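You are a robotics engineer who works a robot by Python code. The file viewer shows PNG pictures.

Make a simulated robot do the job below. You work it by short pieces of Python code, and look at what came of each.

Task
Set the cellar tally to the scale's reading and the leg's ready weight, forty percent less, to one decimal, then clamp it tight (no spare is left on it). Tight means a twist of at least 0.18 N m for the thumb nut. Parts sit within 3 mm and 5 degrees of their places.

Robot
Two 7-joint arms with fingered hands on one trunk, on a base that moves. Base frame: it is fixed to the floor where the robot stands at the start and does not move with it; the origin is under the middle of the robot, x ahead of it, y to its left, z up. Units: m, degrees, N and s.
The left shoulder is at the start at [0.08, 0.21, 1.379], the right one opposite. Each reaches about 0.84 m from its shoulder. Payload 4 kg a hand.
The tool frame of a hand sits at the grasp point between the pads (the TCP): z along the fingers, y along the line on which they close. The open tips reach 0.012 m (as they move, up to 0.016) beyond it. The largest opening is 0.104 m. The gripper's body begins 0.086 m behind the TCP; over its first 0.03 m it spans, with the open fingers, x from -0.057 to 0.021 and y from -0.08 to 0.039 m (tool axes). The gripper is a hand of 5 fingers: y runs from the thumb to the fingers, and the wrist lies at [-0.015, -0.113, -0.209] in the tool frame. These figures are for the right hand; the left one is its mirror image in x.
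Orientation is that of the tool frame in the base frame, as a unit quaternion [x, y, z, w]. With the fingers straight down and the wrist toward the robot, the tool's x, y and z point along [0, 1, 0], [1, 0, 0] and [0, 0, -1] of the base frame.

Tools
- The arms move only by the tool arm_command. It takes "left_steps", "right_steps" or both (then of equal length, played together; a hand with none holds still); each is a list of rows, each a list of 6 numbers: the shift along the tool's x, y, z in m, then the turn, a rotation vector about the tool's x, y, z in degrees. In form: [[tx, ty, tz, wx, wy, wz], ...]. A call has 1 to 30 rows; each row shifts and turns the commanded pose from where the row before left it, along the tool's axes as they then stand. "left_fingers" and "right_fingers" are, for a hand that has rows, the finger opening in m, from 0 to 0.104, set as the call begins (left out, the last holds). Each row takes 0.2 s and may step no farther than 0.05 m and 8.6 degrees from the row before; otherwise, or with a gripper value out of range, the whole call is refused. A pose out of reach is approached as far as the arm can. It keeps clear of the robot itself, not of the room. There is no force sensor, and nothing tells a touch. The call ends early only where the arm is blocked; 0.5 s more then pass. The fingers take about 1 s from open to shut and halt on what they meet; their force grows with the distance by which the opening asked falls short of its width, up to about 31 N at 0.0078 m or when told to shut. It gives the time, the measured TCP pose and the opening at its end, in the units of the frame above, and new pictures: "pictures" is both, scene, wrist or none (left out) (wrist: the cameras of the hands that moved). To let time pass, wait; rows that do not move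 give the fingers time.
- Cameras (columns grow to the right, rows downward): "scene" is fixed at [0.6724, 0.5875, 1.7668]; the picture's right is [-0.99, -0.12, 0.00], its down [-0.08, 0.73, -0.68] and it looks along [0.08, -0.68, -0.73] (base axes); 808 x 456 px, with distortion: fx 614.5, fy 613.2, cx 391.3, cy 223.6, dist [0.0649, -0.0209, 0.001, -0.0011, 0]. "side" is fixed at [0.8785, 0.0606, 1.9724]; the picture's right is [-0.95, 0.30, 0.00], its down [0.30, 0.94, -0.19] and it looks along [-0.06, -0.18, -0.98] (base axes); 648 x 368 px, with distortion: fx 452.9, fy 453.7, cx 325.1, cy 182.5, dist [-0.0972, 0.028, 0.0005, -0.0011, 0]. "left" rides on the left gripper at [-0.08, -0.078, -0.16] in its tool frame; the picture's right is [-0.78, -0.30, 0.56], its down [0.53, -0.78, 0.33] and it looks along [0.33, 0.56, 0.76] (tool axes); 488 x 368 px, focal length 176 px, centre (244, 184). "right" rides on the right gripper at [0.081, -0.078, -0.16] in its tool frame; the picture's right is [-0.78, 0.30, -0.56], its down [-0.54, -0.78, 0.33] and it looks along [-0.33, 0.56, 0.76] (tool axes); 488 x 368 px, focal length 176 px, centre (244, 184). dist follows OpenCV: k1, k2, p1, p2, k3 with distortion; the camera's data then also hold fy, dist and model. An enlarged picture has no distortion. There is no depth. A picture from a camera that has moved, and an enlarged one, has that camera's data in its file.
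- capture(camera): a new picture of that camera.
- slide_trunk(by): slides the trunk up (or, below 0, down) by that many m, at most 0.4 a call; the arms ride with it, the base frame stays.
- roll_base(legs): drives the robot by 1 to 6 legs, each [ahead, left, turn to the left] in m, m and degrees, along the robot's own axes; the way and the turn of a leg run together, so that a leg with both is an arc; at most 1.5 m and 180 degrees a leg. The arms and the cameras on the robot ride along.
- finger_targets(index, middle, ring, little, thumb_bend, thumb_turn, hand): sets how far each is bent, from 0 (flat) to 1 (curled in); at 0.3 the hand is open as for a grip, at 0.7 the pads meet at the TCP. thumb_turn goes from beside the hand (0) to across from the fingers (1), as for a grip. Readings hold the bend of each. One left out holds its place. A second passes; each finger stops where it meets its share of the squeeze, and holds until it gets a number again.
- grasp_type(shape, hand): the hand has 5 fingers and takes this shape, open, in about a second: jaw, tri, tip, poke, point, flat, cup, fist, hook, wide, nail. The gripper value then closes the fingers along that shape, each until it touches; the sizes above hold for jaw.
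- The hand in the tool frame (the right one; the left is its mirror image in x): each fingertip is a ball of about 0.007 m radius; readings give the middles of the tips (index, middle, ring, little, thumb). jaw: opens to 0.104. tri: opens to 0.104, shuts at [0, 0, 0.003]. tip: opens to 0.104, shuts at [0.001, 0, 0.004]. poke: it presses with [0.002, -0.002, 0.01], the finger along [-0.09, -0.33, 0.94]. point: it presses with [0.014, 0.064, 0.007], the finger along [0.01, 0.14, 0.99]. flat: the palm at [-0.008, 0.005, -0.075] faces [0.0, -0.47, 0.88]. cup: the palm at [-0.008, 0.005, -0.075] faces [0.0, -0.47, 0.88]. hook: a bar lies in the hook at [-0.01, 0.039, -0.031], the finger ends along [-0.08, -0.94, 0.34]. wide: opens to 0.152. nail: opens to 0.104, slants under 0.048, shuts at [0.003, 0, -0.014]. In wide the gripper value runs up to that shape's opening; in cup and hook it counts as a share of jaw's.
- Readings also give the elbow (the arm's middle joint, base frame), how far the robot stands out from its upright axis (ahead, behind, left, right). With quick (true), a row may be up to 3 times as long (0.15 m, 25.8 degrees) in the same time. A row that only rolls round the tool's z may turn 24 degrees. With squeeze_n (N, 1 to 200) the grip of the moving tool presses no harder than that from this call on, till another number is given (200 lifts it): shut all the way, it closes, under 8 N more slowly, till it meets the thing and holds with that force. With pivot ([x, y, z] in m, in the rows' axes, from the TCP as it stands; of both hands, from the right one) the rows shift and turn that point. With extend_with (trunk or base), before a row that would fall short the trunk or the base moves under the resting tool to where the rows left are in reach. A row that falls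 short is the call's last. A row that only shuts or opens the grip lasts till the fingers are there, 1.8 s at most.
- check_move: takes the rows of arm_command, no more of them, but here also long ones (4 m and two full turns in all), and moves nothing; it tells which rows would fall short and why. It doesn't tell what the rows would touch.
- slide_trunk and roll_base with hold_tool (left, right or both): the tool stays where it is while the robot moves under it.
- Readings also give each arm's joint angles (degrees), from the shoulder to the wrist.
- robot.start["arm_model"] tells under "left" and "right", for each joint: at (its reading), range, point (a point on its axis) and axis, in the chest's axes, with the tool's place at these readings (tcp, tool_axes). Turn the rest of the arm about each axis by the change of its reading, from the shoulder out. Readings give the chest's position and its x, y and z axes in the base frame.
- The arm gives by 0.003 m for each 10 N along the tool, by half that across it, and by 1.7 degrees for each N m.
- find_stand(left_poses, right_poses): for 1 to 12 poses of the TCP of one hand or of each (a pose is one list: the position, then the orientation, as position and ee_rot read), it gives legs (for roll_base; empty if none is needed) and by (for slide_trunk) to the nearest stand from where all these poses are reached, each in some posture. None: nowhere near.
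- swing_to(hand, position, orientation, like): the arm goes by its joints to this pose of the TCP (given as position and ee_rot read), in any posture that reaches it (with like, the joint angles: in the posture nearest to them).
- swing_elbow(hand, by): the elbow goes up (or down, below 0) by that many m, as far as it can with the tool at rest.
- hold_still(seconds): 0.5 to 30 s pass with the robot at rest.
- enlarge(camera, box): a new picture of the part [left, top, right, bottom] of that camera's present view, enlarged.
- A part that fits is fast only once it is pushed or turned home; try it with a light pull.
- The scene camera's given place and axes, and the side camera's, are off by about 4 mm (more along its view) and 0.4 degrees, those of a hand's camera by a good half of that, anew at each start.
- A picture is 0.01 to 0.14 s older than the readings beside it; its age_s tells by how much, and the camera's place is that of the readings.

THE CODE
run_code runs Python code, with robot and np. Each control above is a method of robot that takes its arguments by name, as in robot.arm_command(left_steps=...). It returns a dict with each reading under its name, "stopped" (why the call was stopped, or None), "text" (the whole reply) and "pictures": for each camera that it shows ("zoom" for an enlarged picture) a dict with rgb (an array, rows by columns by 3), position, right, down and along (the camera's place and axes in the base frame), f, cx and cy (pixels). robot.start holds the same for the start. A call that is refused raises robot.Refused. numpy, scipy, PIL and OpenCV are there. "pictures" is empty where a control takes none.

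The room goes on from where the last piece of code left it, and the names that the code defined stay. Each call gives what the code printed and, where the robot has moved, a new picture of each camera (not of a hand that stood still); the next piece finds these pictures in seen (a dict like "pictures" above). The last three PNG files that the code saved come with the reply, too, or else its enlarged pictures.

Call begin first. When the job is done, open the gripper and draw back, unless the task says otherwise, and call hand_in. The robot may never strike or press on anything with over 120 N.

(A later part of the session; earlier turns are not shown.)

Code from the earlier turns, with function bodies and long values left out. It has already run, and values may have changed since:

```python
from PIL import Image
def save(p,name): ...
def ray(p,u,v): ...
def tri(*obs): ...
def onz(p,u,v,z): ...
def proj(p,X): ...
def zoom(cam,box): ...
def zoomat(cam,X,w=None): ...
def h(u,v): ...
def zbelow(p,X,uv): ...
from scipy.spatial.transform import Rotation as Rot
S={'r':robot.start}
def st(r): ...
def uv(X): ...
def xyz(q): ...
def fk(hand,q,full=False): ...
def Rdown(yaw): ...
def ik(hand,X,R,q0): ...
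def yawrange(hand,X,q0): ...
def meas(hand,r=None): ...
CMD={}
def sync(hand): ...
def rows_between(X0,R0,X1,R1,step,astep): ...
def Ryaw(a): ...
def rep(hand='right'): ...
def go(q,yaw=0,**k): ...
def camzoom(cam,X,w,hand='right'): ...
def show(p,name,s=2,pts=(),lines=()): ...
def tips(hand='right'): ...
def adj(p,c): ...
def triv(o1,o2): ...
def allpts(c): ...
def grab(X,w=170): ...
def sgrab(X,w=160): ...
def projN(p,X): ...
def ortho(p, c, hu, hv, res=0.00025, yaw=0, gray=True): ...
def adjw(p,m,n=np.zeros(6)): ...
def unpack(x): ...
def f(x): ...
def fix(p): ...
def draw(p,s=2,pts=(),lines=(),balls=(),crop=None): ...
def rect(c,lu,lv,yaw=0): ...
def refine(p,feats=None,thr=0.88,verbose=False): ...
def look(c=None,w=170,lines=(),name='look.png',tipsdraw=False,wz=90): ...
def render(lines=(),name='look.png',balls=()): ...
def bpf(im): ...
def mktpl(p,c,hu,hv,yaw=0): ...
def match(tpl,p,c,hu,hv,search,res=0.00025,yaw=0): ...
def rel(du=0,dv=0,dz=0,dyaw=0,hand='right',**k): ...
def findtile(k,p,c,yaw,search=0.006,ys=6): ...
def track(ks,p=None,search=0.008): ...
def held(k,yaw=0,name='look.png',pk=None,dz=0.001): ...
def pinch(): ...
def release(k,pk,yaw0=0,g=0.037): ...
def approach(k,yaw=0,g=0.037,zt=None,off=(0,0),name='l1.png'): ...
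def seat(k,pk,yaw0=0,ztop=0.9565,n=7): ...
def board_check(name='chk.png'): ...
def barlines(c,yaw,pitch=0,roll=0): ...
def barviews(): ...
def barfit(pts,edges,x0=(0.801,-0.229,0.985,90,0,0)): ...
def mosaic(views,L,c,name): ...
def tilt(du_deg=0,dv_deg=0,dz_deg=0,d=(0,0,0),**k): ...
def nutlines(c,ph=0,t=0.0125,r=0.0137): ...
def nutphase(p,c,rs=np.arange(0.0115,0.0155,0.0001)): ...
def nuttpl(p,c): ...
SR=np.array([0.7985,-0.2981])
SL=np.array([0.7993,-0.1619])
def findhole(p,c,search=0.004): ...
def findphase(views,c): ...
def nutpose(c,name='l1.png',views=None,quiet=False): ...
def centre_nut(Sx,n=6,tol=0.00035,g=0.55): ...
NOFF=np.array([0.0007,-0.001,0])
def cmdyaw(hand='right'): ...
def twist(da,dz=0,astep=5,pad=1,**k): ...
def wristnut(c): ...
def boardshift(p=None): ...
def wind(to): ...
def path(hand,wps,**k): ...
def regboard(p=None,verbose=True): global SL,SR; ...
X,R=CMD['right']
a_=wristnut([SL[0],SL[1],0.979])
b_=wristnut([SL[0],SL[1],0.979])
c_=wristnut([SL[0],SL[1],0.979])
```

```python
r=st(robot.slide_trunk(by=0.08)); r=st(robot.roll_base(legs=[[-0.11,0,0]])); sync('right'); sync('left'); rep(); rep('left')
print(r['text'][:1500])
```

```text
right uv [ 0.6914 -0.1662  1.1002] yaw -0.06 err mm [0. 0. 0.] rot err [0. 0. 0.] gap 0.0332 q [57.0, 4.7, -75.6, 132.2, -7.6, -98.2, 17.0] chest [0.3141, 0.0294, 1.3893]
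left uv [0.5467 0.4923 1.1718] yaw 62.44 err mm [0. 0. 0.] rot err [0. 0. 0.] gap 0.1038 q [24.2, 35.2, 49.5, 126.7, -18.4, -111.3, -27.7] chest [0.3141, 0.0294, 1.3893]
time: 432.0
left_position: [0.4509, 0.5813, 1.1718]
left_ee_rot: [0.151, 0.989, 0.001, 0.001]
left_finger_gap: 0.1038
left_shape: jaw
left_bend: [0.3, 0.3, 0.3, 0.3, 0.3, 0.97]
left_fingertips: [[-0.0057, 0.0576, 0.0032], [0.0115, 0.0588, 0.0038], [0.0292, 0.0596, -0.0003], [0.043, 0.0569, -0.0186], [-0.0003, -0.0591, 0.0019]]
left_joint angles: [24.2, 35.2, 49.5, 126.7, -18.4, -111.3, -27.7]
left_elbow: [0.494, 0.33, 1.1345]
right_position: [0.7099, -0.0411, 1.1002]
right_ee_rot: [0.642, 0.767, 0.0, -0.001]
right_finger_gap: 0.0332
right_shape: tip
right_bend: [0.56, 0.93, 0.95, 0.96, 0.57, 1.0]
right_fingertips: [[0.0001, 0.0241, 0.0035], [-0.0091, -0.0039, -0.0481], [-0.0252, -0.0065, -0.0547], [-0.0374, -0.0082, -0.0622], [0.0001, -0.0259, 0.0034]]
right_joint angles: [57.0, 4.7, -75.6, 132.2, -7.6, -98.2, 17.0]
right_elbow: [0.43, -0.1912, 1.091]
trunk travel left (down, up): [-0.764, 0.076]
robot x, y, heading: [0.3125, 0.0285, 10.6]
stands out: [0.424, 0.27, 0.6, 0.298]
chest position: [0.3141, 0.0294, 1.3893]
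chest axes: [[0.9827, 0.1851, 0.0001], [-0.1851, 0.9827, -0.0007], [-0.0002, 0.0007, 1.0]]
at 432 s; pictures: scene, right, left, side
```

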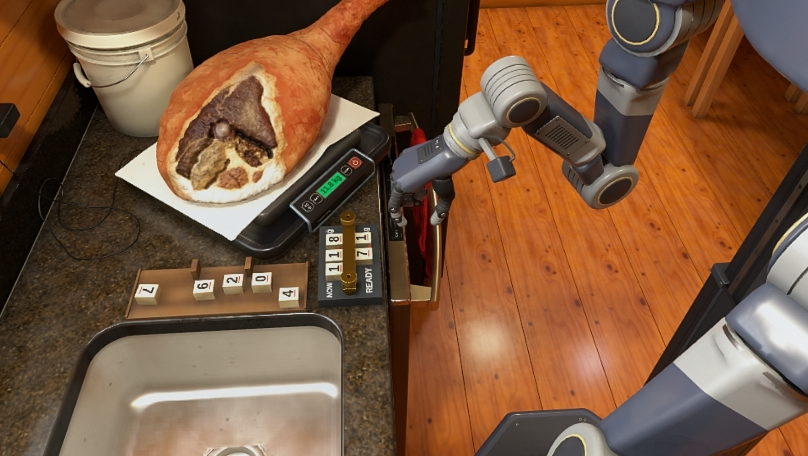

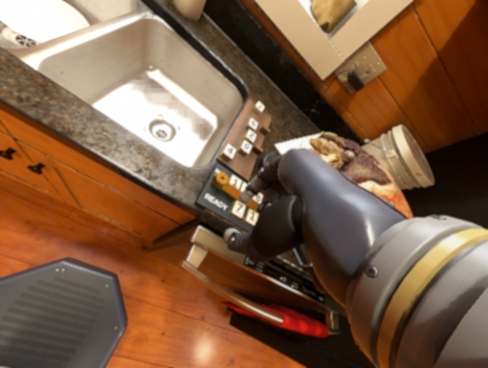

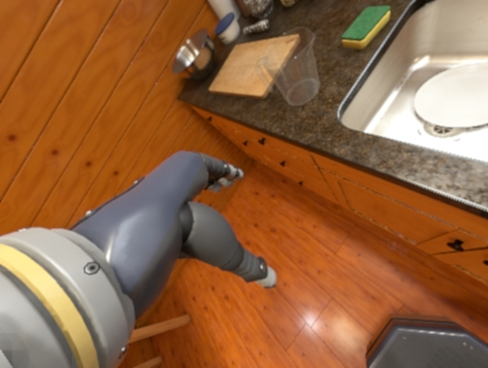

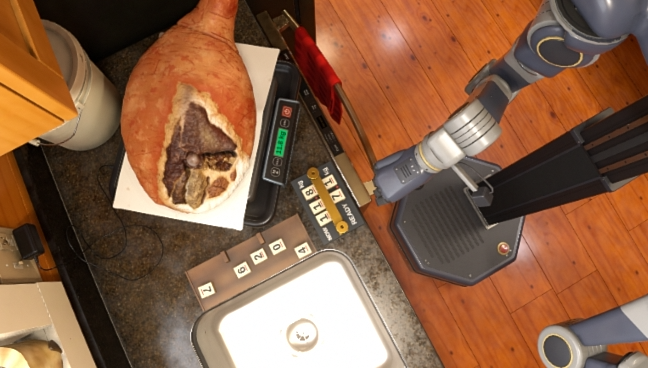

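```python
r=st(robot.roll_base(legs=[[0,-0.12,0]])); sync('right'); sync('left'); rep(); print(r['robot x, y, heading'])
regboard()
go([SL[0]+0.001,SL[1]-0.0007,1.02],0,pad=1); rep()
for y in [45,60,0,-45,-90,0]:
    wind(y); rel(pad=1); rep()
```

```text
right uv [ 0.6941 -0.2868  1.0998] yaw -0.06 err mm [0. 0. 0.] rot err [0. 0. 0.] gap 0.0332 q [57.1, 4.6, -75.6, 132.4, -7.7, -98.3, 16.9] chest [0.3384, -0.0913, 1.3892]
[0.3336, -0.0877, 10.5]
board n 9 res mm 0.09 turn 0.44 SR [ 0.7995 -0.2986] SL [ 0.7992 -0.1624]
right uv [ 0.7997 -0.1608  1.019 ] yaw 0.19 err mm [-0.5  2.3 -1. ] rot err [-0.25 -0.06  0.19] gap 0.0332 q [15.7, 29.9, -64.6, 95.3, -1.8, -84.4, 51.7] chest [0.3391, -0.088, 1.3891]
right uv [ 0.8003 -0.1613  1.0207] yaw 45.0 err mm [-0.1  0.9  0.7] rot err [-0.   -0.26 -0.  ] gap 0.0332 q [32.3, 36.2, -71.4, 93.6, 34.9, -66.6, 0.1] chest [0.3395, -0.0881, 1.3891]
right uv [ 0.8006 -0.1599  1.0206] yaw 59.99 err mm [0.3 1.9 0.6] rot err [-0.15 -0.07 -0.01] gap 0.0332 q [32.2, 40.8, -71.1, 88.7, 50.0, -65.8, -18.5] chest [0.3393, -0.0892, 1.3898]
right uv [ 0.7988 -0.1604  1.0201] yaw 0.19 err mm [-1.4  2.7  0.1] rot err [-0.19 -0.31  0.19] gap 0.0332 q [16.5, 30.4, -65.9, 95.5, -1.5, -84.4, 52.4] chest [0.3376, -0.0881, 1.3888]
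right uv [ 0.7989 -0.1601  1.0207] yaw -45.02 err mm [-0.5  3.5  0.7] rot err [-0.14  0.08 -0.02] gap 0.0332 q [-7.5, 38.2, -51.8, 79.2, -8.2, -109.8, 94.3] chest [0.3377, -0.0875, 1.3888]
right uv [ 0.7985 -0.161   1.0195] yaw -89.53 err mm [-0.   2.3 -0.5] rot err [0.01 0.11 0.47] gap 0.0332 q [-47.5, 46.4, 19.7, 53.7, -48.7, -115.2, 111.5] chest [0.3389, -0.0876, 1.389]
right uv [ 0.7995 -0.1611  1.0218] yaw 0.19 err mm [-0.7  1.9  1.8] rot err [-0.35 -0.29  0.19] gap 0.0332 q [-38.5, 17.2, 8.3, 95.4, -20.9, -79.6, 27.8] chest [0.3382, -0.0888, 1.3895]
at 450 s; pictures: scene, right, left, side, 960_zoom.png
```

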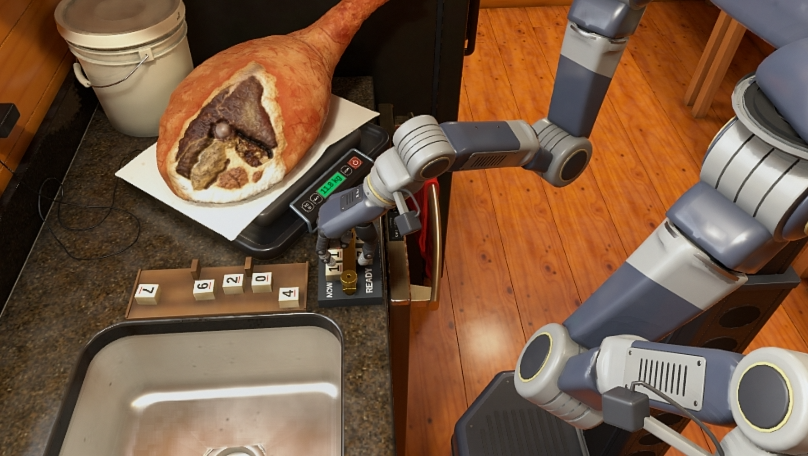

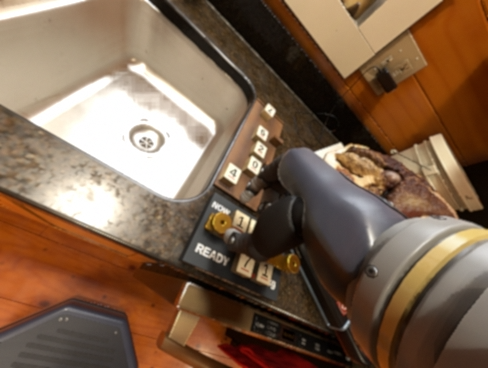

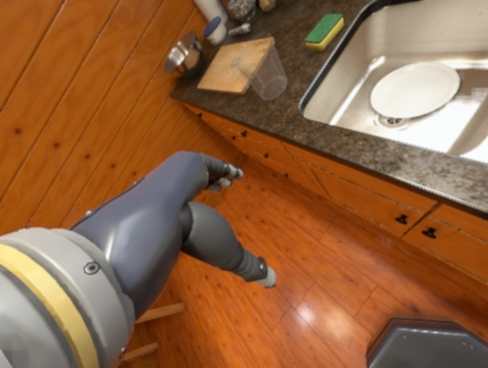

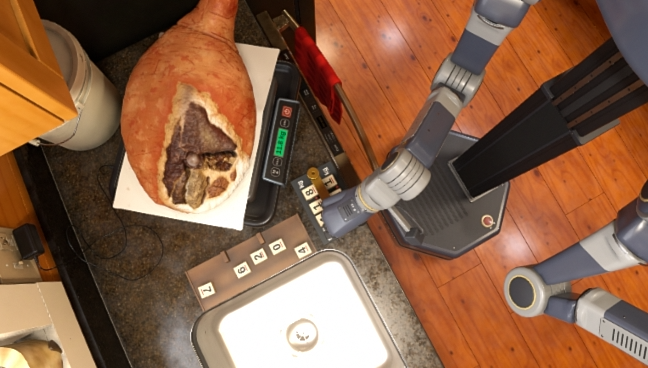

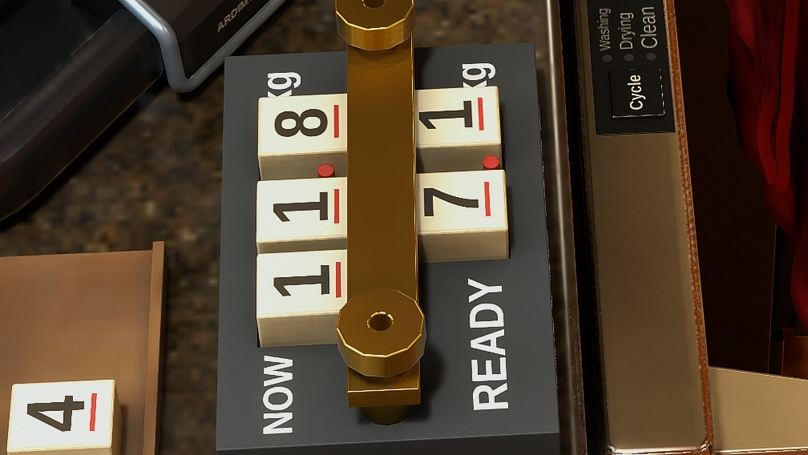

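```python
def correct(target_tool=None,z=None):
    # shift so that the nut's axis lies at NOFF in the measured tool frame
    c=S['nut'][0]; X,R=meas('right'); want=xyz(c)-R@NOFF; d=uv(want-X); d[2]=0 if z is None else z-X[2]
    rel(*d,pad=1); return d
go([SL[0]+0.0015,SL[1]-0.0025,0.990],0,pad=1,step=0.01); rep(); nutpose(S['nut'][0]); print(correct(z=0.9795)); rep()
def stroke(a0=60,a1=-45,sq=5,dz=-0.00033,astep=6,verbose=True):
    wind(a0); rel(fingers=0.0,squeeze=sq,pad=5); g=S['r']['right_finger_gap']; e0=uv(meas('right')[0]-CMD['right'][0])
    twist(a1-a0,dz,astep=astep); g1=S['r']['right_finger_gap']; X,R=meas('right'); e1=uv(X-CMD['right'][0]); ey=np.degrees(Rot.from_matrix(R@CMD['right'][1].T).as_rotvec())[2]
    tips=np.array(S['r']['right_fingertips'])[[0,4]]
    rel(fingers=0.035,pad=3)
    if verbose: print('stroke gap',g,g1,'e0',(e0*1000).round(1),'e1',(e1*1000).round(1),'ey',round(ey,2),'z',X[2],'tipy',tips[:,1])
stroke(); wind(0); rel(pad=1); rep(); nutpose(S['nut'][0]); regboard()
stroke(); stroke(); wind(0); rel(pad=1); rep(); nutpose(S['nut'][0]); regboard()
```

```text
right uv [ 0.7999 -0.164   0.9906] yaw 0.19 err mm [-0.8  0.8  0.6] rot err [-0.35 -0.29  0.19] gap 0.0332 q [-38.2, 14.8, 8.3, 92.2, -20.8, -74.2, 29.7] chest [0.3381, -0.0888, 1.3895]
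nut top [ 0.7993 -0.1627  0.979 ] miss 0.12 sc 0.87 0.93 flat 21.5 in tool mm [ 1.1 -0.6 11. ] toSR [   0.1 -135.9] toSL [-0.1  0.3]
[ 0.0004  0.0006 -0.0111]
right uv [ 0.802  -0.1637  0.9786] yaw 0.19 err mm [ 0.8  0.5 -0.3] rot err [-0.35 -0.29  0.19] gap 0.0332 q [-38.1, 14.2, 8.2, 90.6, -21.0, -72.2, 30.5] chest [0.3382, -0.0888, 1.3895]
stroke gap 0.0207 0.0217 e0 [1.7 0.5 0. ] e1 [-1.4  0.6  0.3] ey 0.34 z 0.9789 tipy [ 0.0156 -0.0185]
right uv [ 0.8026 -0.1642  0.9793] yaw 0.19 err mm [ 1.5 -0.   0.7] rot err [-0.19 -0.31  0.19] gap 0.0361 q [-38.4, 14.0, 8.7, 90.8, -20.8, -72.1, 30.3] chest [0.3379, -0.0879, 1.3898]
nut top [ 0.7993 -0.1628  0.9785] miss 0.0 sc 0.81 0.88 flat 9.5 in tool mm [ 1.7 -3.2  1.4] toSR [   0.1 -135.7] toSL [-0.1  0.5]
board n 3 res mm 0.01 turn 0.47 SR [ 0.7995 -0.2986] SL [ 0.7992 -0.1624]
stroke gap 0.0203 0.0209 e0 [1.  0.4 1.9] e1 [0.1 1.3 1.8] ey 0.34 z 0.98 tipy [ 0.0178 -0.0197]
stroke gap 0.0195 0.0202 e0 [1.2 0.3 0.9] e1 [-1.   1.4  1.9] ey 0.24 z 0.9798 tipy [ 0.0167 -0.0202]
right uv [ 0.8013 -0.1638  0.9814] yaw 0.35 err mm [0.1 0.4 3.5] rot err [ 0.06 -0.25  0.35] gap 0.0338 q [-38.7, 14.2, 9.3, 90.9, -20.4, -72.1, 29.7] chest [0.3396, -0.0878, 1.3893]
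nut top [ 0.7993 -0.1627  0.9781] miss 0.0 sc 0.82 0.89 flat 6.5 in tool mm [ 1.1 -1.6  2.9] toSR [   0.2 -135.9] toSL [-0.1  0.3]
board n 3 res mm 0.01 turn 0.47 SR [ 0.7995 -0.2986] SL [ 0.7992 -0.1624]
at 487 s; pictures: scene, right, side, l1.png
```

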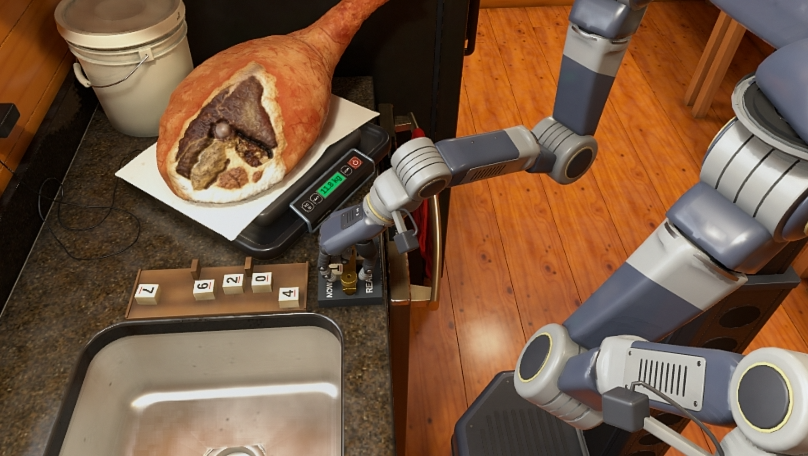

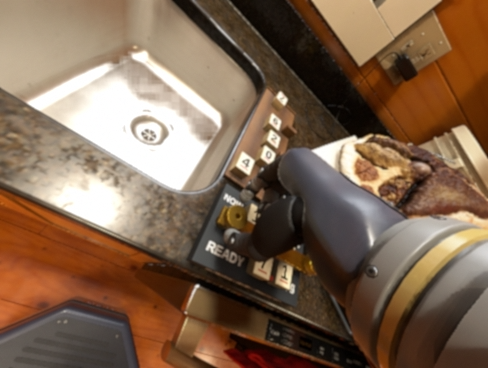

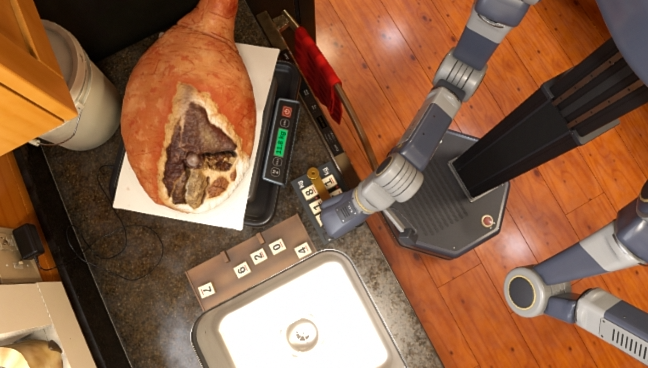

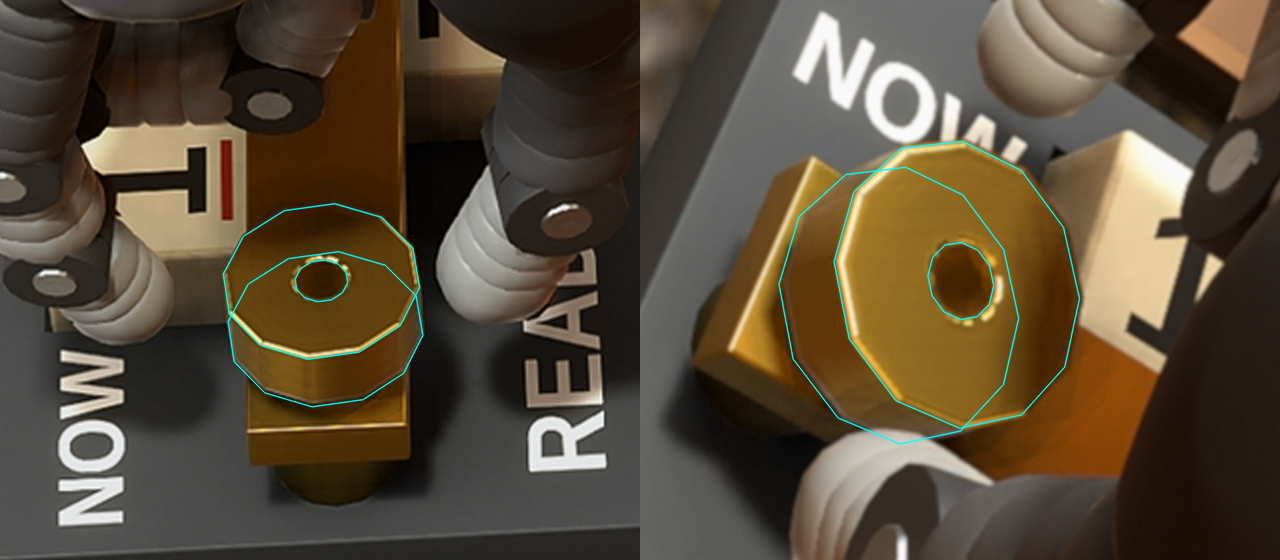

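```python
def aim(c,z,hand='right',off=None,tol=0.0007,bias=(0,0,0)):
    off=NOFF if off is None else off
    X,R=meas(hand); want=xyz([c[0],c[1],z])-R@off; d=uv(want-X)+bias
    if np.abs(d).max()>tol: rel(*(0.8*d),hand=hand,pad=1)
def stroke(c,ztop,a0=60,a1=-45,sq=5,astep=6,verbose=True,dzg=-0.0015):
    wind(a0); rel(pad=1); aim(c,max(ztop+dzg,0.9738),bias=(0.0005,0,0))
    rel(fingers=0.0,squeeze=sq,pad=5); g=S['r']['right_finger_gap']; X0,R0=meas('right'); e0=uv(X0+R0@NOFF)-[c[0],c[1],ztop]
    twist(a1-a0,(a1-a0)/360*0.001,astep=astep); g1=S['r']['right_finger_gap']; X,R=meas('right'); e1=uv(X+R@NOFF)-[c[0],c[1],ztop]; ey=np.degrees(Rot.from_matrix(R@CMD['right'][1].T).as_rotvec())[2]
    tips=np.array(S['r']['right_fingertips'])[[0,4]]
    rel(fingers=0.035,pad=3)
    if verbose: print('stroke gap',g,g1,'e0',(e0*1000).round(1),'e1',(e1*1000).round(1),'ey',round(ey,2),'z',X[2],'tipy',tips[:,1])
c=S['nut'][0].copy(); zt=c[2]
for k in range(2):
    for i in range(3):
        stroke(c,zt); zt-=0.00029
    wind(0); rel(pad=1); nutpose(S['nut'][0]); regboard(); c=S['nut'][0].copy(); zt=c[2]
rep()
```

```text
stroke gap 0.022 0.0239 e0 [ 0.2 -1.  -0.2] e1 [-1.2  0.8 -0.4] ey 0.34 z 0.9777 tipy [ 0.0165 -0.0197]
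stroke gap 0.0256 0.0246 e0 [-1.8  0.3 -2.6] e1 [-0.7  0.6 -2.5] ey 0.24 z 0.9753 tipy [ 0.018  -0.0186]
stroke gap 0.0206 0.021 e0 [ 0.3  0.3 -3.4] e1 [ 0.4  0.2 -2. ] ey 0.24 z 0.9755 tipy [ 0.0174 -0.0192]
nut top [ 0.7993 -0.1627  0.9774] miss 0.11 sc 0.76 0.84 flat 2.0 in tool mm [ 1.5 -1.2 -1.4] toSR [   0.2 -135.9] toSL [-0.1  0.3]
board n 3 res mm 0.01 turn 0.47 SR [ 0.7996 -0.2986] SL [ 0.7992 -0.1624]
stroke gap 0.0231 0.0218 e0 [-1.3  0.1 -2.7] e1 [ 0.3  0.4 -1.9] ey 0.75 z 0.9755 tipy [ 0.0182 -0.0181]
stroke gap 0.0234 0.0203 e0 [ 0.8  0.9 -2.9] e1 [-0.9  1.6 -2.3] ey 0.34 z 0.9748 tipy [ 0.0184 -0.0186]
stroke gap 0.024 0.0218 e0 [ 0.4 -0.6 -1.9] e1 [ 0.8 -0.  -1.2] ey 0.59 z 0.9756 tipy [ 0.0172 -0.0197]
nut top [ 0.7994 -0.1627  0.9765] miss 0.0 sc 0.76 0.84 flat 0.5 in tool mm [ 0.8 -1.3  0.1] toSR [   0.2 -135.9] toSL [-0.1  0.4]
board n 3 res mm 0.01 turn 0.48 SR [ 0.7996 -0.2986] SL [ 0.7992 -0.1624]
right uv [ 0.8006 -0.1633  0.9762] yaw 0.67 err mm [-0.7 -3.3  4.2] rot err [-0.09 -0.07  0.67] gap 0.0345 q [-39.0, 13.8, 9.6, 90.7, -20.3, -71.6, 29.7] chest [0.3383, -0.0884, 1.3894]
at 562 s; pictures: scene, right, side, l1.png
```

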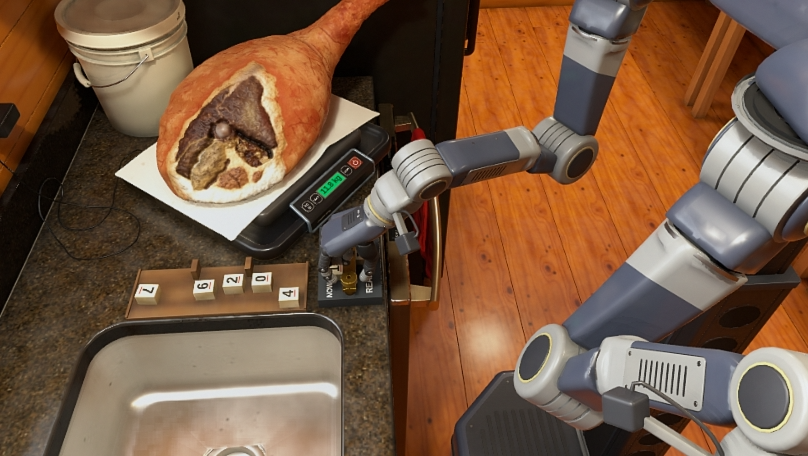

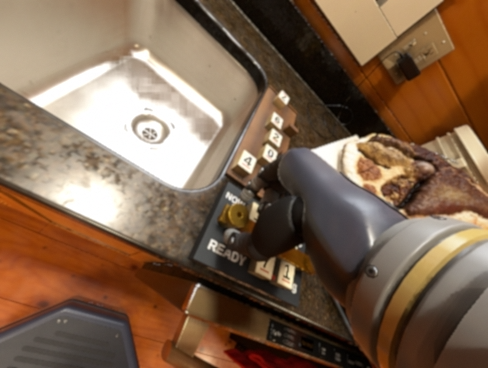

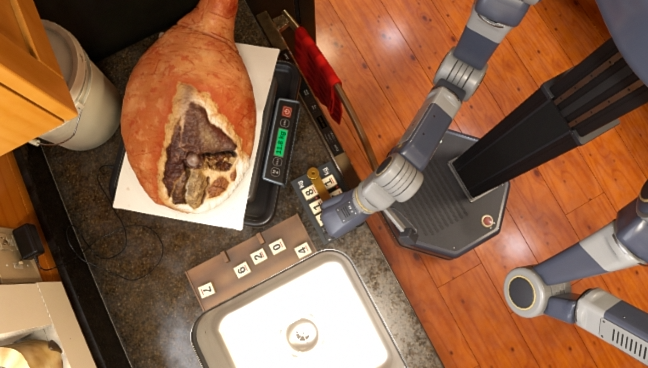

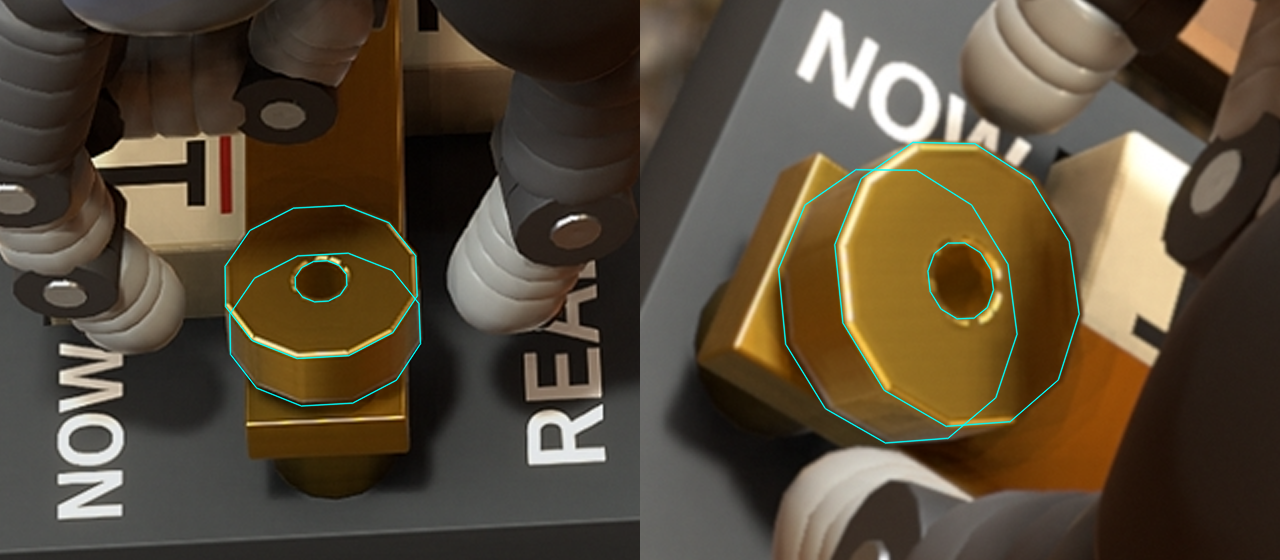

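```python
sync('right'); X,R=CMD['right']; 
for k in range(2):
    for i in range(3):
        stroke(c,zt,sq=4,dzg=-0.0005); zt-=0.00029
    wind(0); rel(pad=1); nutpose(S['nut'][0]); regboard(); c=S['nut'][0].copy(); zt=c[2]
rep()
```

```text
stroke gap 0.0197 0.0204 e0 [-0.1 -0.4 -1.1] e1 [-0.5  1.  -1.2] ey 0.08 z 0.9753 tipy [ 0.0173 -0.0185]
stroke gap 0.0204 0.0214 e0 [ 0.8  1.  -0.3] e1 [-1.1  0.2 -1.1] ey 0.08 z 0.9751 tipy [ 0.0174 -0.0189]
stroke gap 0.022 0.0203 e0 [ 0.7 -0.5 -2.6] e1 [ 2.2  1.1 -2.3] ey -0.02 z 0.9736 tipy [ 0.0155 -0.0197]
nut top [ 0.7993 -0.1626  0.976 ] miss 0.0 sc 0.75 0.84 flat 10.5 in tool mm [ 0.8 -3.5 -0.6] toSR [   0.3 -136. ] toSL [-0.1  0.2]
board n 3 res mm 0.02 turn 0.48 SR [ 0.7996 -0.2986] SL [ 0.7992 -0.1624]
stroke gap 0.0224 0.0208 e0 [ 0.4  1.3 -0.6] e1 [-0.9  0.4 -1.1] ey 0.08 z 0.9749 tipy [ 0.0172 -0.0195]
stroke gap 0.0197 0.0172 e0 [0.1 0.  0. ] e1 [-0.6  0.1 -0.3] ey 0.49 z 0.9754 tipy [ 0.0169 -0.0192]
stroke gap 0.025 0.0214 e0 [ 0.3 -1.6 -0.4] e1 [-0.4  0.2 -1.4] ey 0.34 z 0.974 tipy [ 0.0177 -0.0186]
nut top [ 0.7993 -0.1625  0.9752] miss 0.16 sc 0.7 0.8 flat 11.0 in tool mm [ 1.8 -0.3 -2.3] toSR [   0.2 -136. ] toSL [-0.1  0.2]
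board n 3 res mm 0.02 turn 0.47 SR [ 0.7995 -0.2986] SL [ 0.7992 -0.1624]
right uv [ 0.8003 -0.1643  0.9729] yaw 0.35 err mm [-1.  -3.3  0.5] rot err [-0.47  0.2   0.35] gap 0.0348 q [-39.7, 14.0, 10.2, 89.9, -21.0, -71.5, 29.9] chest [0.3392, -0.0875, 1.3896]
at 635 s; pictures: scene, right, side, l1.png
```

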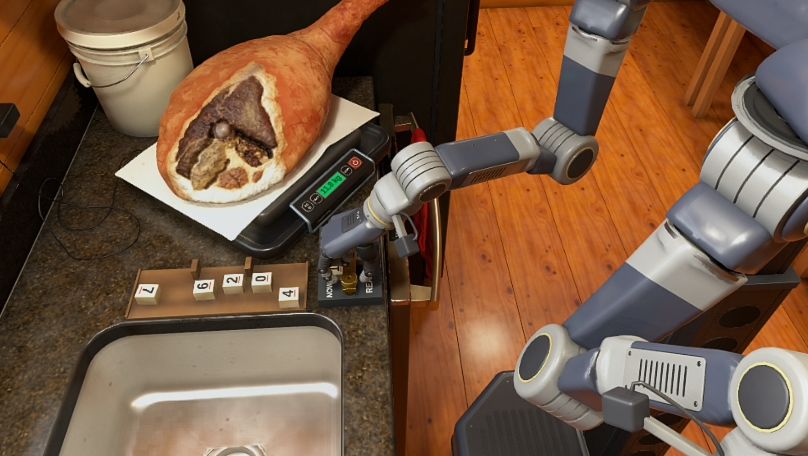

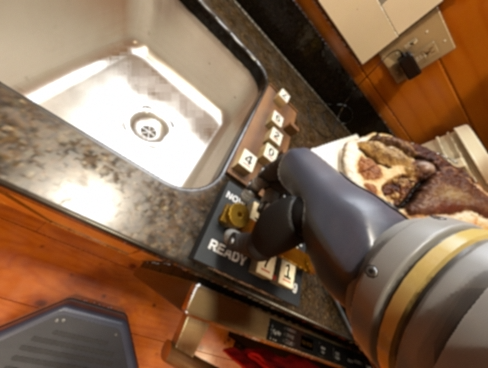

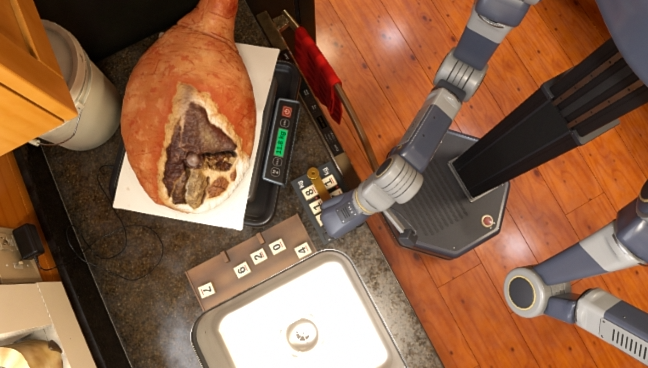

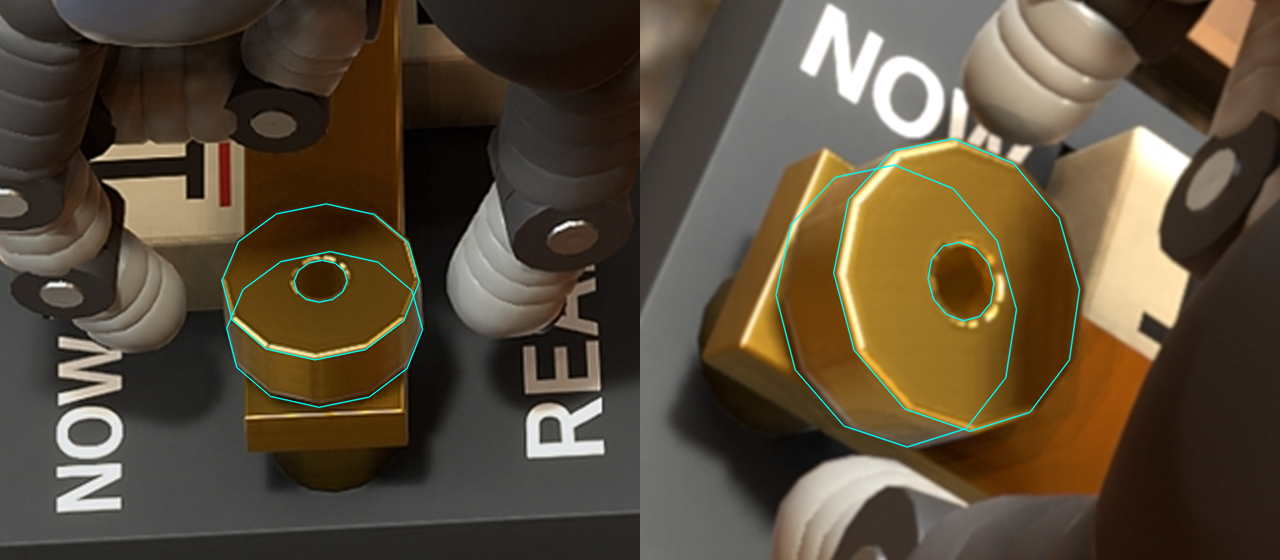

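```python
S['nutL']=S['nut']
rel(dz=0.022,pad=1,step=0.01); sync('right')
go([SR[0]+0.001,SR[1]-0.0007,0.995],0,pad=2); rep()
nutpose([SR[0],SR[1],0.978]); regboard(); c=S['nut'][0].copy(); zt=c[2]
aim(c,0.986); rel(pad=1); aim(c,zt); rep(); nutpose(c)
```

```text
right uv [ 0.8019 -0.2977  0.9968] yaw -0.13 err mm [1.3 1.6 1.8] rot err [ 0.5   0.12 -0.13] gap 0.0348 q [-25.1, 7.2, 19.0, 102.5, -6.0, -72.5, 6.2] chest [0.3392, -0.0879, 1.3896]
nut top [ 0.7997 -0.2988  0.9782] miss 0.07 sc 0.7 0.87 flat 3.5 in tool mm [-0.9 -2.  18.7] toSR [-0.1  0.2] toSL [ -0.5 136.5]
board n 9 res mm 0.08 turn 0.43 SR [ 0.7994 -0.2985] SL [ 0.7992 -0.1623]
right uv [ 0.8015 -0.2986  0.9793] yaw -0.06 err mm [1.1 1.1 0.4] rot err [ 0.34  0.13 -0.06] gap 0.0348 q [-25.1, 5.9, 18.9, 100.3, -5.8, -69.1, 6.7] chest [0.3392, -0.088, 1.3896]
nut top [ 0.7996 -0.2988  0.9782] miss 0.06 sc 0.69 0.83 flat 3.5 in tool mm [-0.6 -1.5  1.2] toSR [-0.2  0.3] toSL [ -0.4 136.5]
at 639 s; pictures: scene, right, side, l1.png
```

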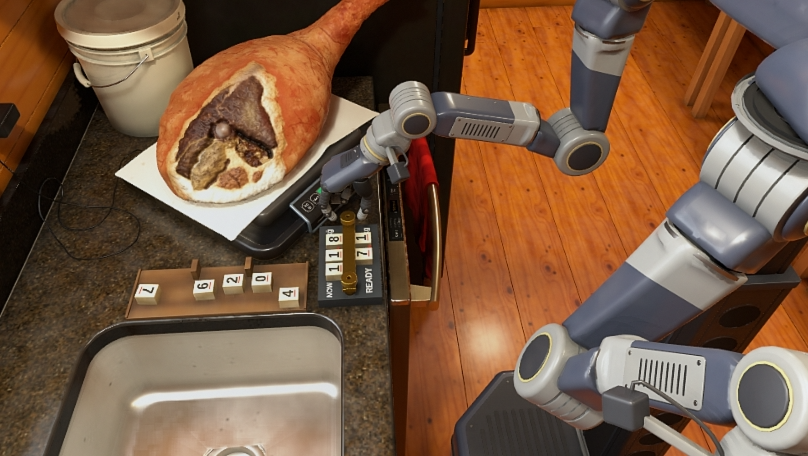

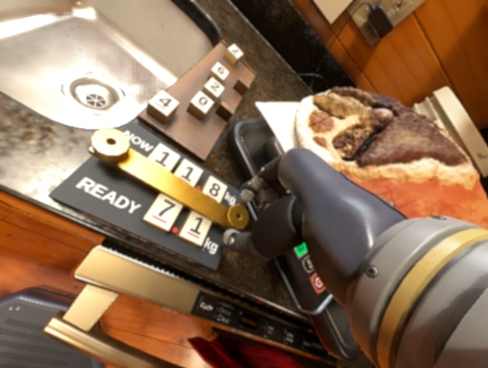

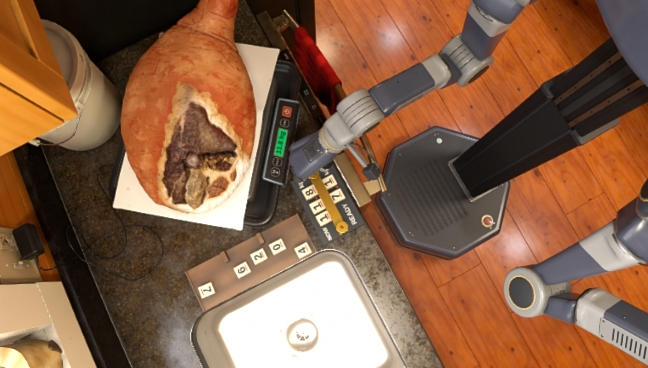

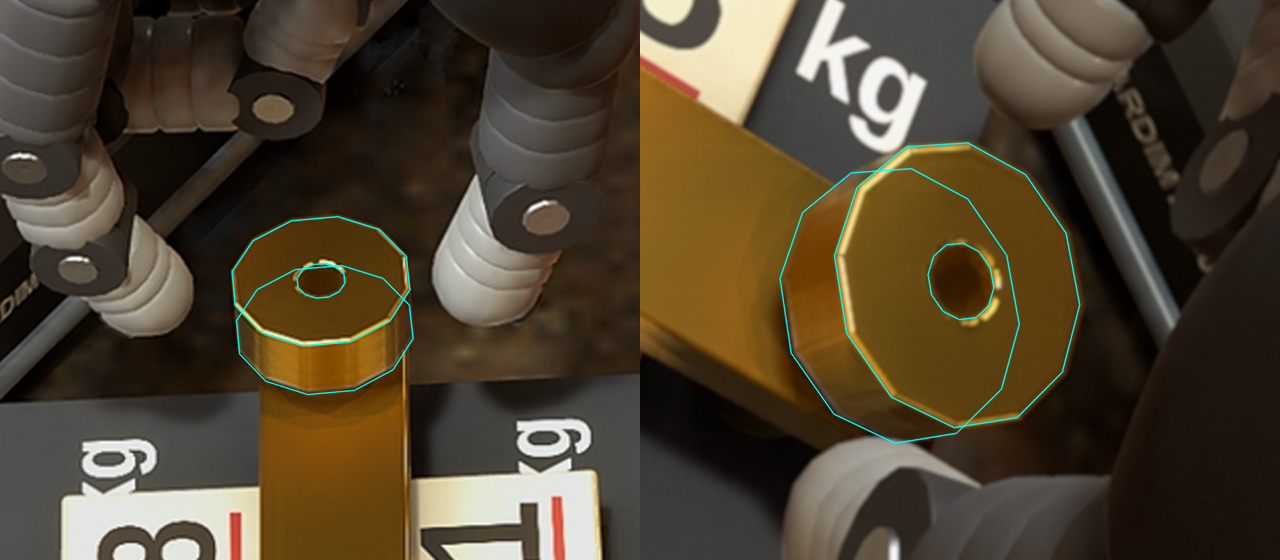

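```python
for k in range(2):
    for i in range(4):
        stroke(c,zt,a0=55,a1=-55,sq=5,dzg=-0.001); zt-=0.00029
    wind(0); rel(pad=1); nutpose([c[0],c[1],zt]); regboard(); c=S['nut'][0].copy(); zt=c[2]; rep()
```

```text
stroke gap 0.0232 0.0213 e0 [ 0.  -0.2 -0.5] e1 [-0.6  0.8  0.1] ey -0.17 z 0.9783 tipy [ 0.0171 -0.0187]
stroke gap 0.0247 0.0232 e0 [ 1.2 -0.4 -0.6] e1 [-0.2 -1.1 -1.4] ey -0.17 z 0.9765 tipy [ 0.017  -0.0187]
stroke gap 0.0236 0.0217 e0 [-0.2 -0.1 -0.6] e1 [ 0.9  0.8 -1. ] ey -0.17 z 0.9766 tipy [ 0.0167 -0.0192]
stroke gap 0.0188 0.0195 e0 [ 1.2  0.  -1.8] e1 [-0.1 -0.7 -1.1] ey -0.02 z 0.9763 tipy [ 0.0158 -0.0203]
nut top [ 0.7997 -0.2989  0.9769] miss 0.12 sc 0.7 0.83 flat 9.5 in tool mm [-0.5 -2.3 -0.1] toSR [-0.3  0.4] toSL [ -0.5 136.6]
board n 9 res mm 0.09 turn 0.43 SR [ 0.7995 -0.2985] SL [ 0.7992 -0.1623]
right uv [ 0.8023 -0.3001  0.9774] yaw 0.19 err mm [ 0.9 -2.9  3.1] rot err [ 0.06 -0.25  0.19] gap 0.0342 q [-27.8, 5.5, 21.8, 100.2, -5.9, -68.1, 6.3] chest [0.3389, -0.0881, 1.3889]
stroke gap 0.0201 0.02 e0 [ 0.4 -0.3 -1.9] e1 [-0.1 -0.8 -0.8] ey -0.02 z 0.9761 tipy [ 0.0156 -0.0201]
stroke gap 0.0236 0.0221 e0 [ 1.1  0.3 -0.9] e1 [-1.3 -0.4 -0.9] ey 0.08 z 0.9757 tipy [ 0.0163 -0.0196]
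stroke gap 0.0201 0.0205 e0 [ 2.  -0.6 -0.8] e1 [ 0.7 -0.6 -0.3] ey 0.34 z 0.976 tipy [ 0.0156 -0.02  ]
stroke gap 0.0192 0.0229 e0 [ 0.5 -0.2 -0.5] e1 [ 0.7 -0.4 -0.6] ey 0.23 z 0.9754 tipy [ 0.016  -0.0203]
nut top [ 0.7997 -0.2989  0.976 ] miss 0.0 sc 0.71 0.83 flat 11.0 in tool mm [-0.3  0.2 -0.3] toSR [-0.2  0.4] toSL [ -0.4 136.6]
board n 9 res mm 0.09 turn 0.42 SR [ 0.7994 -0.2985] SL [ 0.7992 -0.1623]
right uv [ 0.8005 -0.2997  0.9763] yaw 0.1 err mm [-1.1 -5.   4. ] rot err [ 0.07 -0.09  0.1 ] gap 0.0339 q [-28.4, 5.3, 22.4, 100.0, -5.9, -67.9, 6.3] chest [0.3382, -0.0893, 1.3896]
at 739 s; pictures: scene, right, side, l1.png
```

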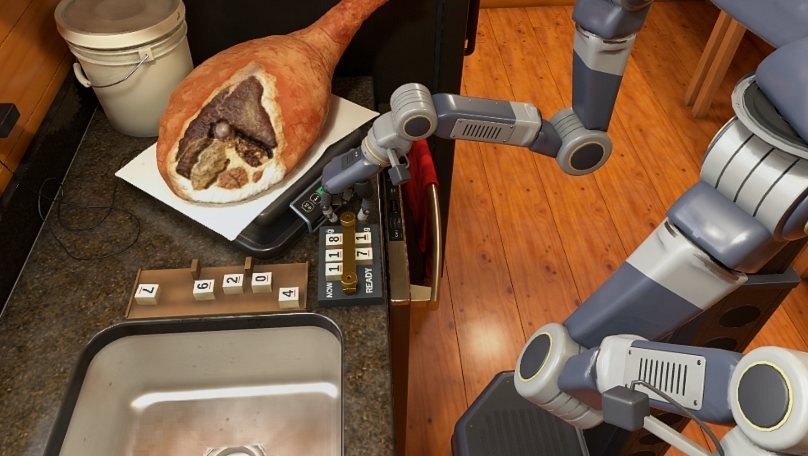

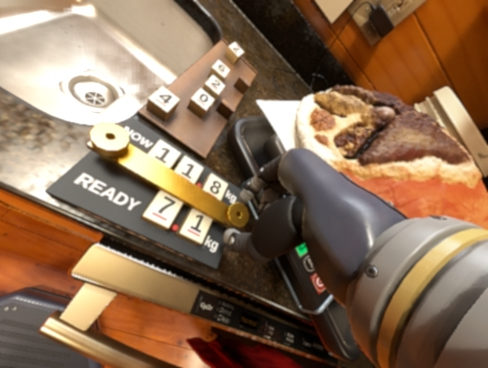

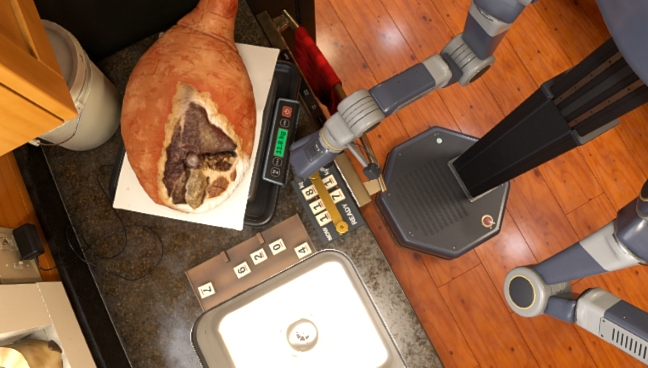

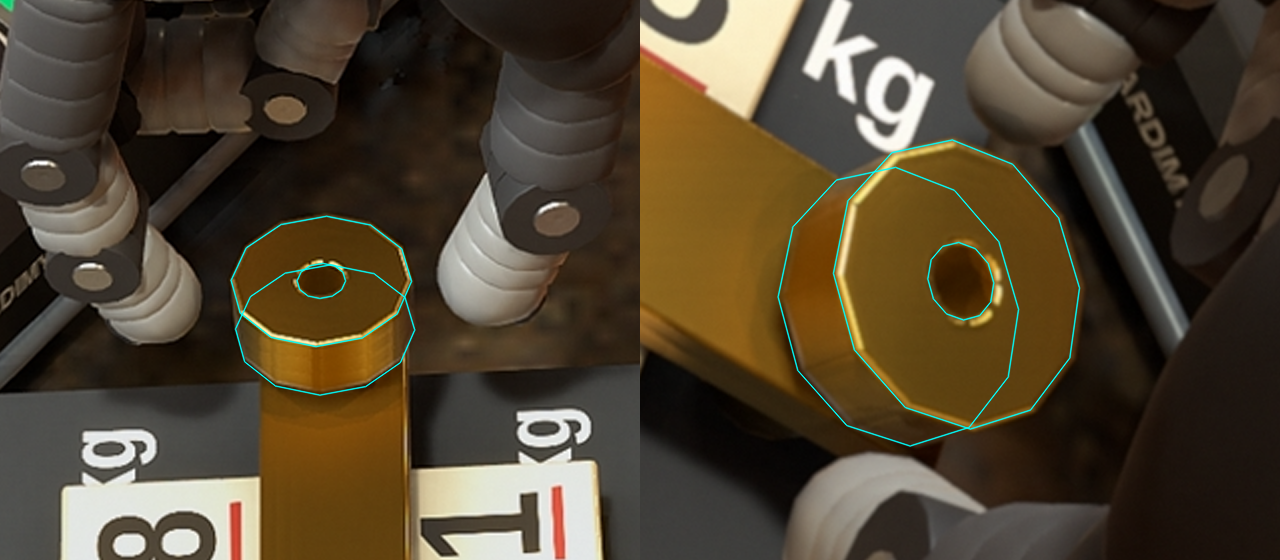

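```python
def resync(hand):
    CMD[hand]=(meas(hand)[0],CMD[hand][1])
resync('right')
for i in range(3):
    stroke(c,zt,a0=55,a1=-55,sq=5,dzg=-0.001); zt-=0.00029
wind(0); rel(pad=1); nutpose([c[0],c[1],zt]); regboard(); c=S['nut'][0].copy(); zt=c[2]; S['nutR']=S['nut']; resync('right'); wind(50); rel(pad=1); rep()
st(robot.grasp_type(shape='tip',hand='left')); sync('left'); rep('left')
wps=[(xyz([0.66,0.08,1.14]),Ryaw(0)),(xyz([0.78,-0.10,1.08]),Ryaw(-45))]
print(path('left',wps,check=True,step=0.05,astep=8))
```

```text
stroke gap 0.0234 0.0233 e0 [-0.3 -1.9 -1.2] e1 [-1.6  0.6 -2.7] ey 0.19 z 0.9733 tipy [ 0.0186 -0.018 ]
stroke gap 0.0235 0.0219 e0 [ 1.4 -1.5 -2. ] e1 [-1.3 -0.4 -0.1] ey 0.23 z 0.9756 tipy [ 0.017  -0.0187]
stroke gap 0.0224 0.0217 e0 [ 0.8 -1.2 -2.2] e1 [-0.5  1.  -0.1] ey 0.08 z 0.9754 tipy [ 0.0165 -0.0205]
nut top [ 0.7996 -0.2989  0.9754] miss 0.0 sc 0.7 0.83 flat 14.0 in tool mm [ 0.9 -1.6 -1.5] toSR [-0.2  0.3] toSL [ -0.4 136.5]
board n 9 res mm 0.09 turn 0.42 SR [ 0.7994 -0.2985] SL [ 0.7992 -0.1623]
right uv [ 0.8023 -0.2989  0.9761] yaw 50.25 err mm [-0.8  0.9  1.6] rot err [0.26 0.01 0.25] gap 0.034 q [-13.8, 16.2, 26.3, 89.0, 25.5, -85.3, -60.4] chest [0.3389, -0.0882, 1.388]
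left uv [0.5481 0.3731 1.1714] yaw 62.44 err mm [0. 0. 0.] rot err [0. 0. 0.] gap 0.1034 q [24.4, 35.3, 49.5, 126.8, -18.3, -111.5, -27.9] chest [0.3387, -0.0882, 1.3881]
every row is in reach
left fingertips at the last pose, as now bent (base frame): [[0.834, 0.007, 1.076], [0.789, 0.05, 1.125], [0.795, 0.064, 1.132], [0.8, 0.075, 1.136], [0.738, 0.074, 1.077]]
at 781 s; pictures: scene, right, side, l1.png
```

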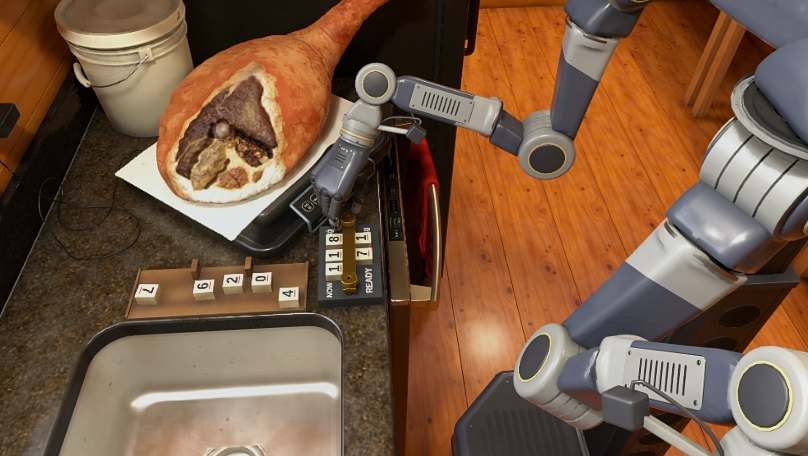

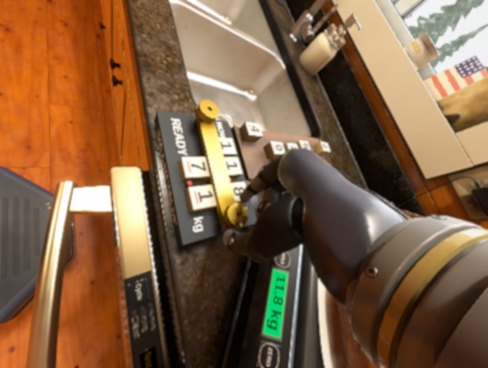

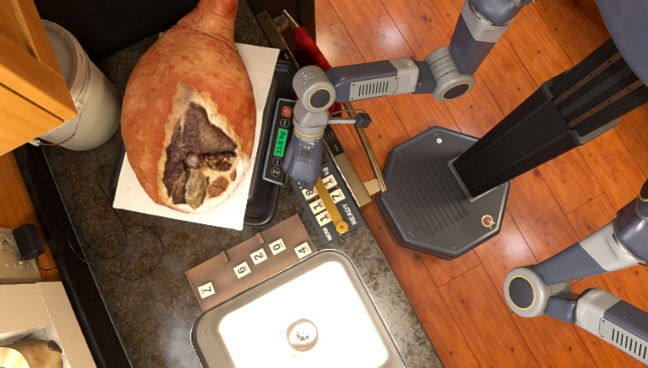

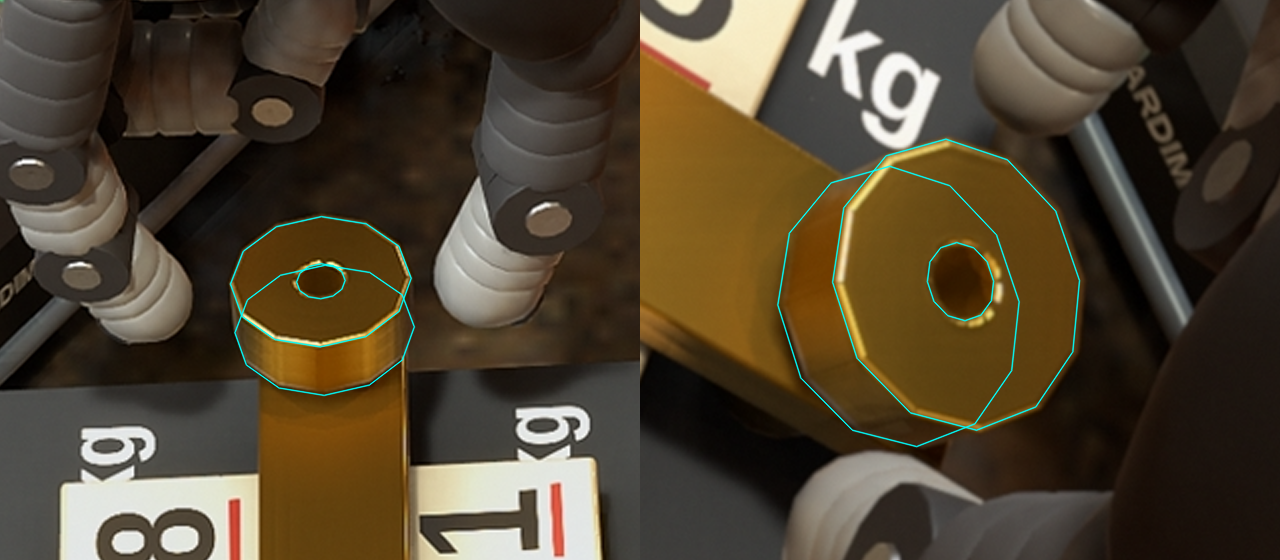

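```python
rel(dz=0.02,pad=1,step=0.01)
path('left',wps,step=0.04,astep=7,fingers=0.035,pad=2); rep('left'); rep()
NOFFL=NOFF*[-1,1,1]
R=Ryaw(-45); path('left',[(xyz([SL[0],SL[1],1.01])-R@NOFFL,R)],step=0.02,pad=2); rep('left'); rep()
print(S['r']['left_fingertips'], S['r']['left_elbow'])
```

```text
left uv [ 0.7816 -0.1     1.0804] yaw -45.02 err mm [1.6 0.  0.4] rot err [ 0.14 -0.08 -0.02] gap 0.0347 q [-57.9, 33.0, 58.4, 103.9, -1.1, -95.7, -48.6] chest [0.3396, -0.0908, 1.39]
right uv [ 0.8009 -0.3024  0.9964] yaw 50.25 err mm [-2.2 -2.6  1.9] rot err [0.26 0.01 0.25] gap 0.034 q [-13.5, 17.2, 26.0, 91.7, 25.1, -88.7, -58.9] chest [0.3396, -0.0908, 1.39]
left uv [ 0.8011 -0.1628  1.0097] yaw -45.02 err mm [ 0.7 -0.3 -0.3] rot err [ 0.11  0.03 -0.02] gap 0.0347 q [-63.6, 31.0, 58.5, 89.1, -1.9, -77.6, -43.4] chest [0.3401, -0.0919, 1.3888]
right uv [ 0.8008 -0.3025  0.9964] yaw 50.25 err mm [-2.3 -2.7  1.9] rot err [ 0.36 -0.04  0.25] gap 0.034 q [-13.5, 17.3, 26.0, 91.9, 25.1, -88.8, -58.8] chest [0.3401, -0.0919, 1.3888]
[[0.0009, 0.0254, 0.0039], [0.0093, -0.0041, -0.0467], [0.0233, -0.0073, -0.0546], [0.0352, -0.0076, -0.0625], [0.0, -0.026, 0.0028]] [0.4514, 0.004, 1.1233]
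at 788 s; pictures: scene, right, left, side
```

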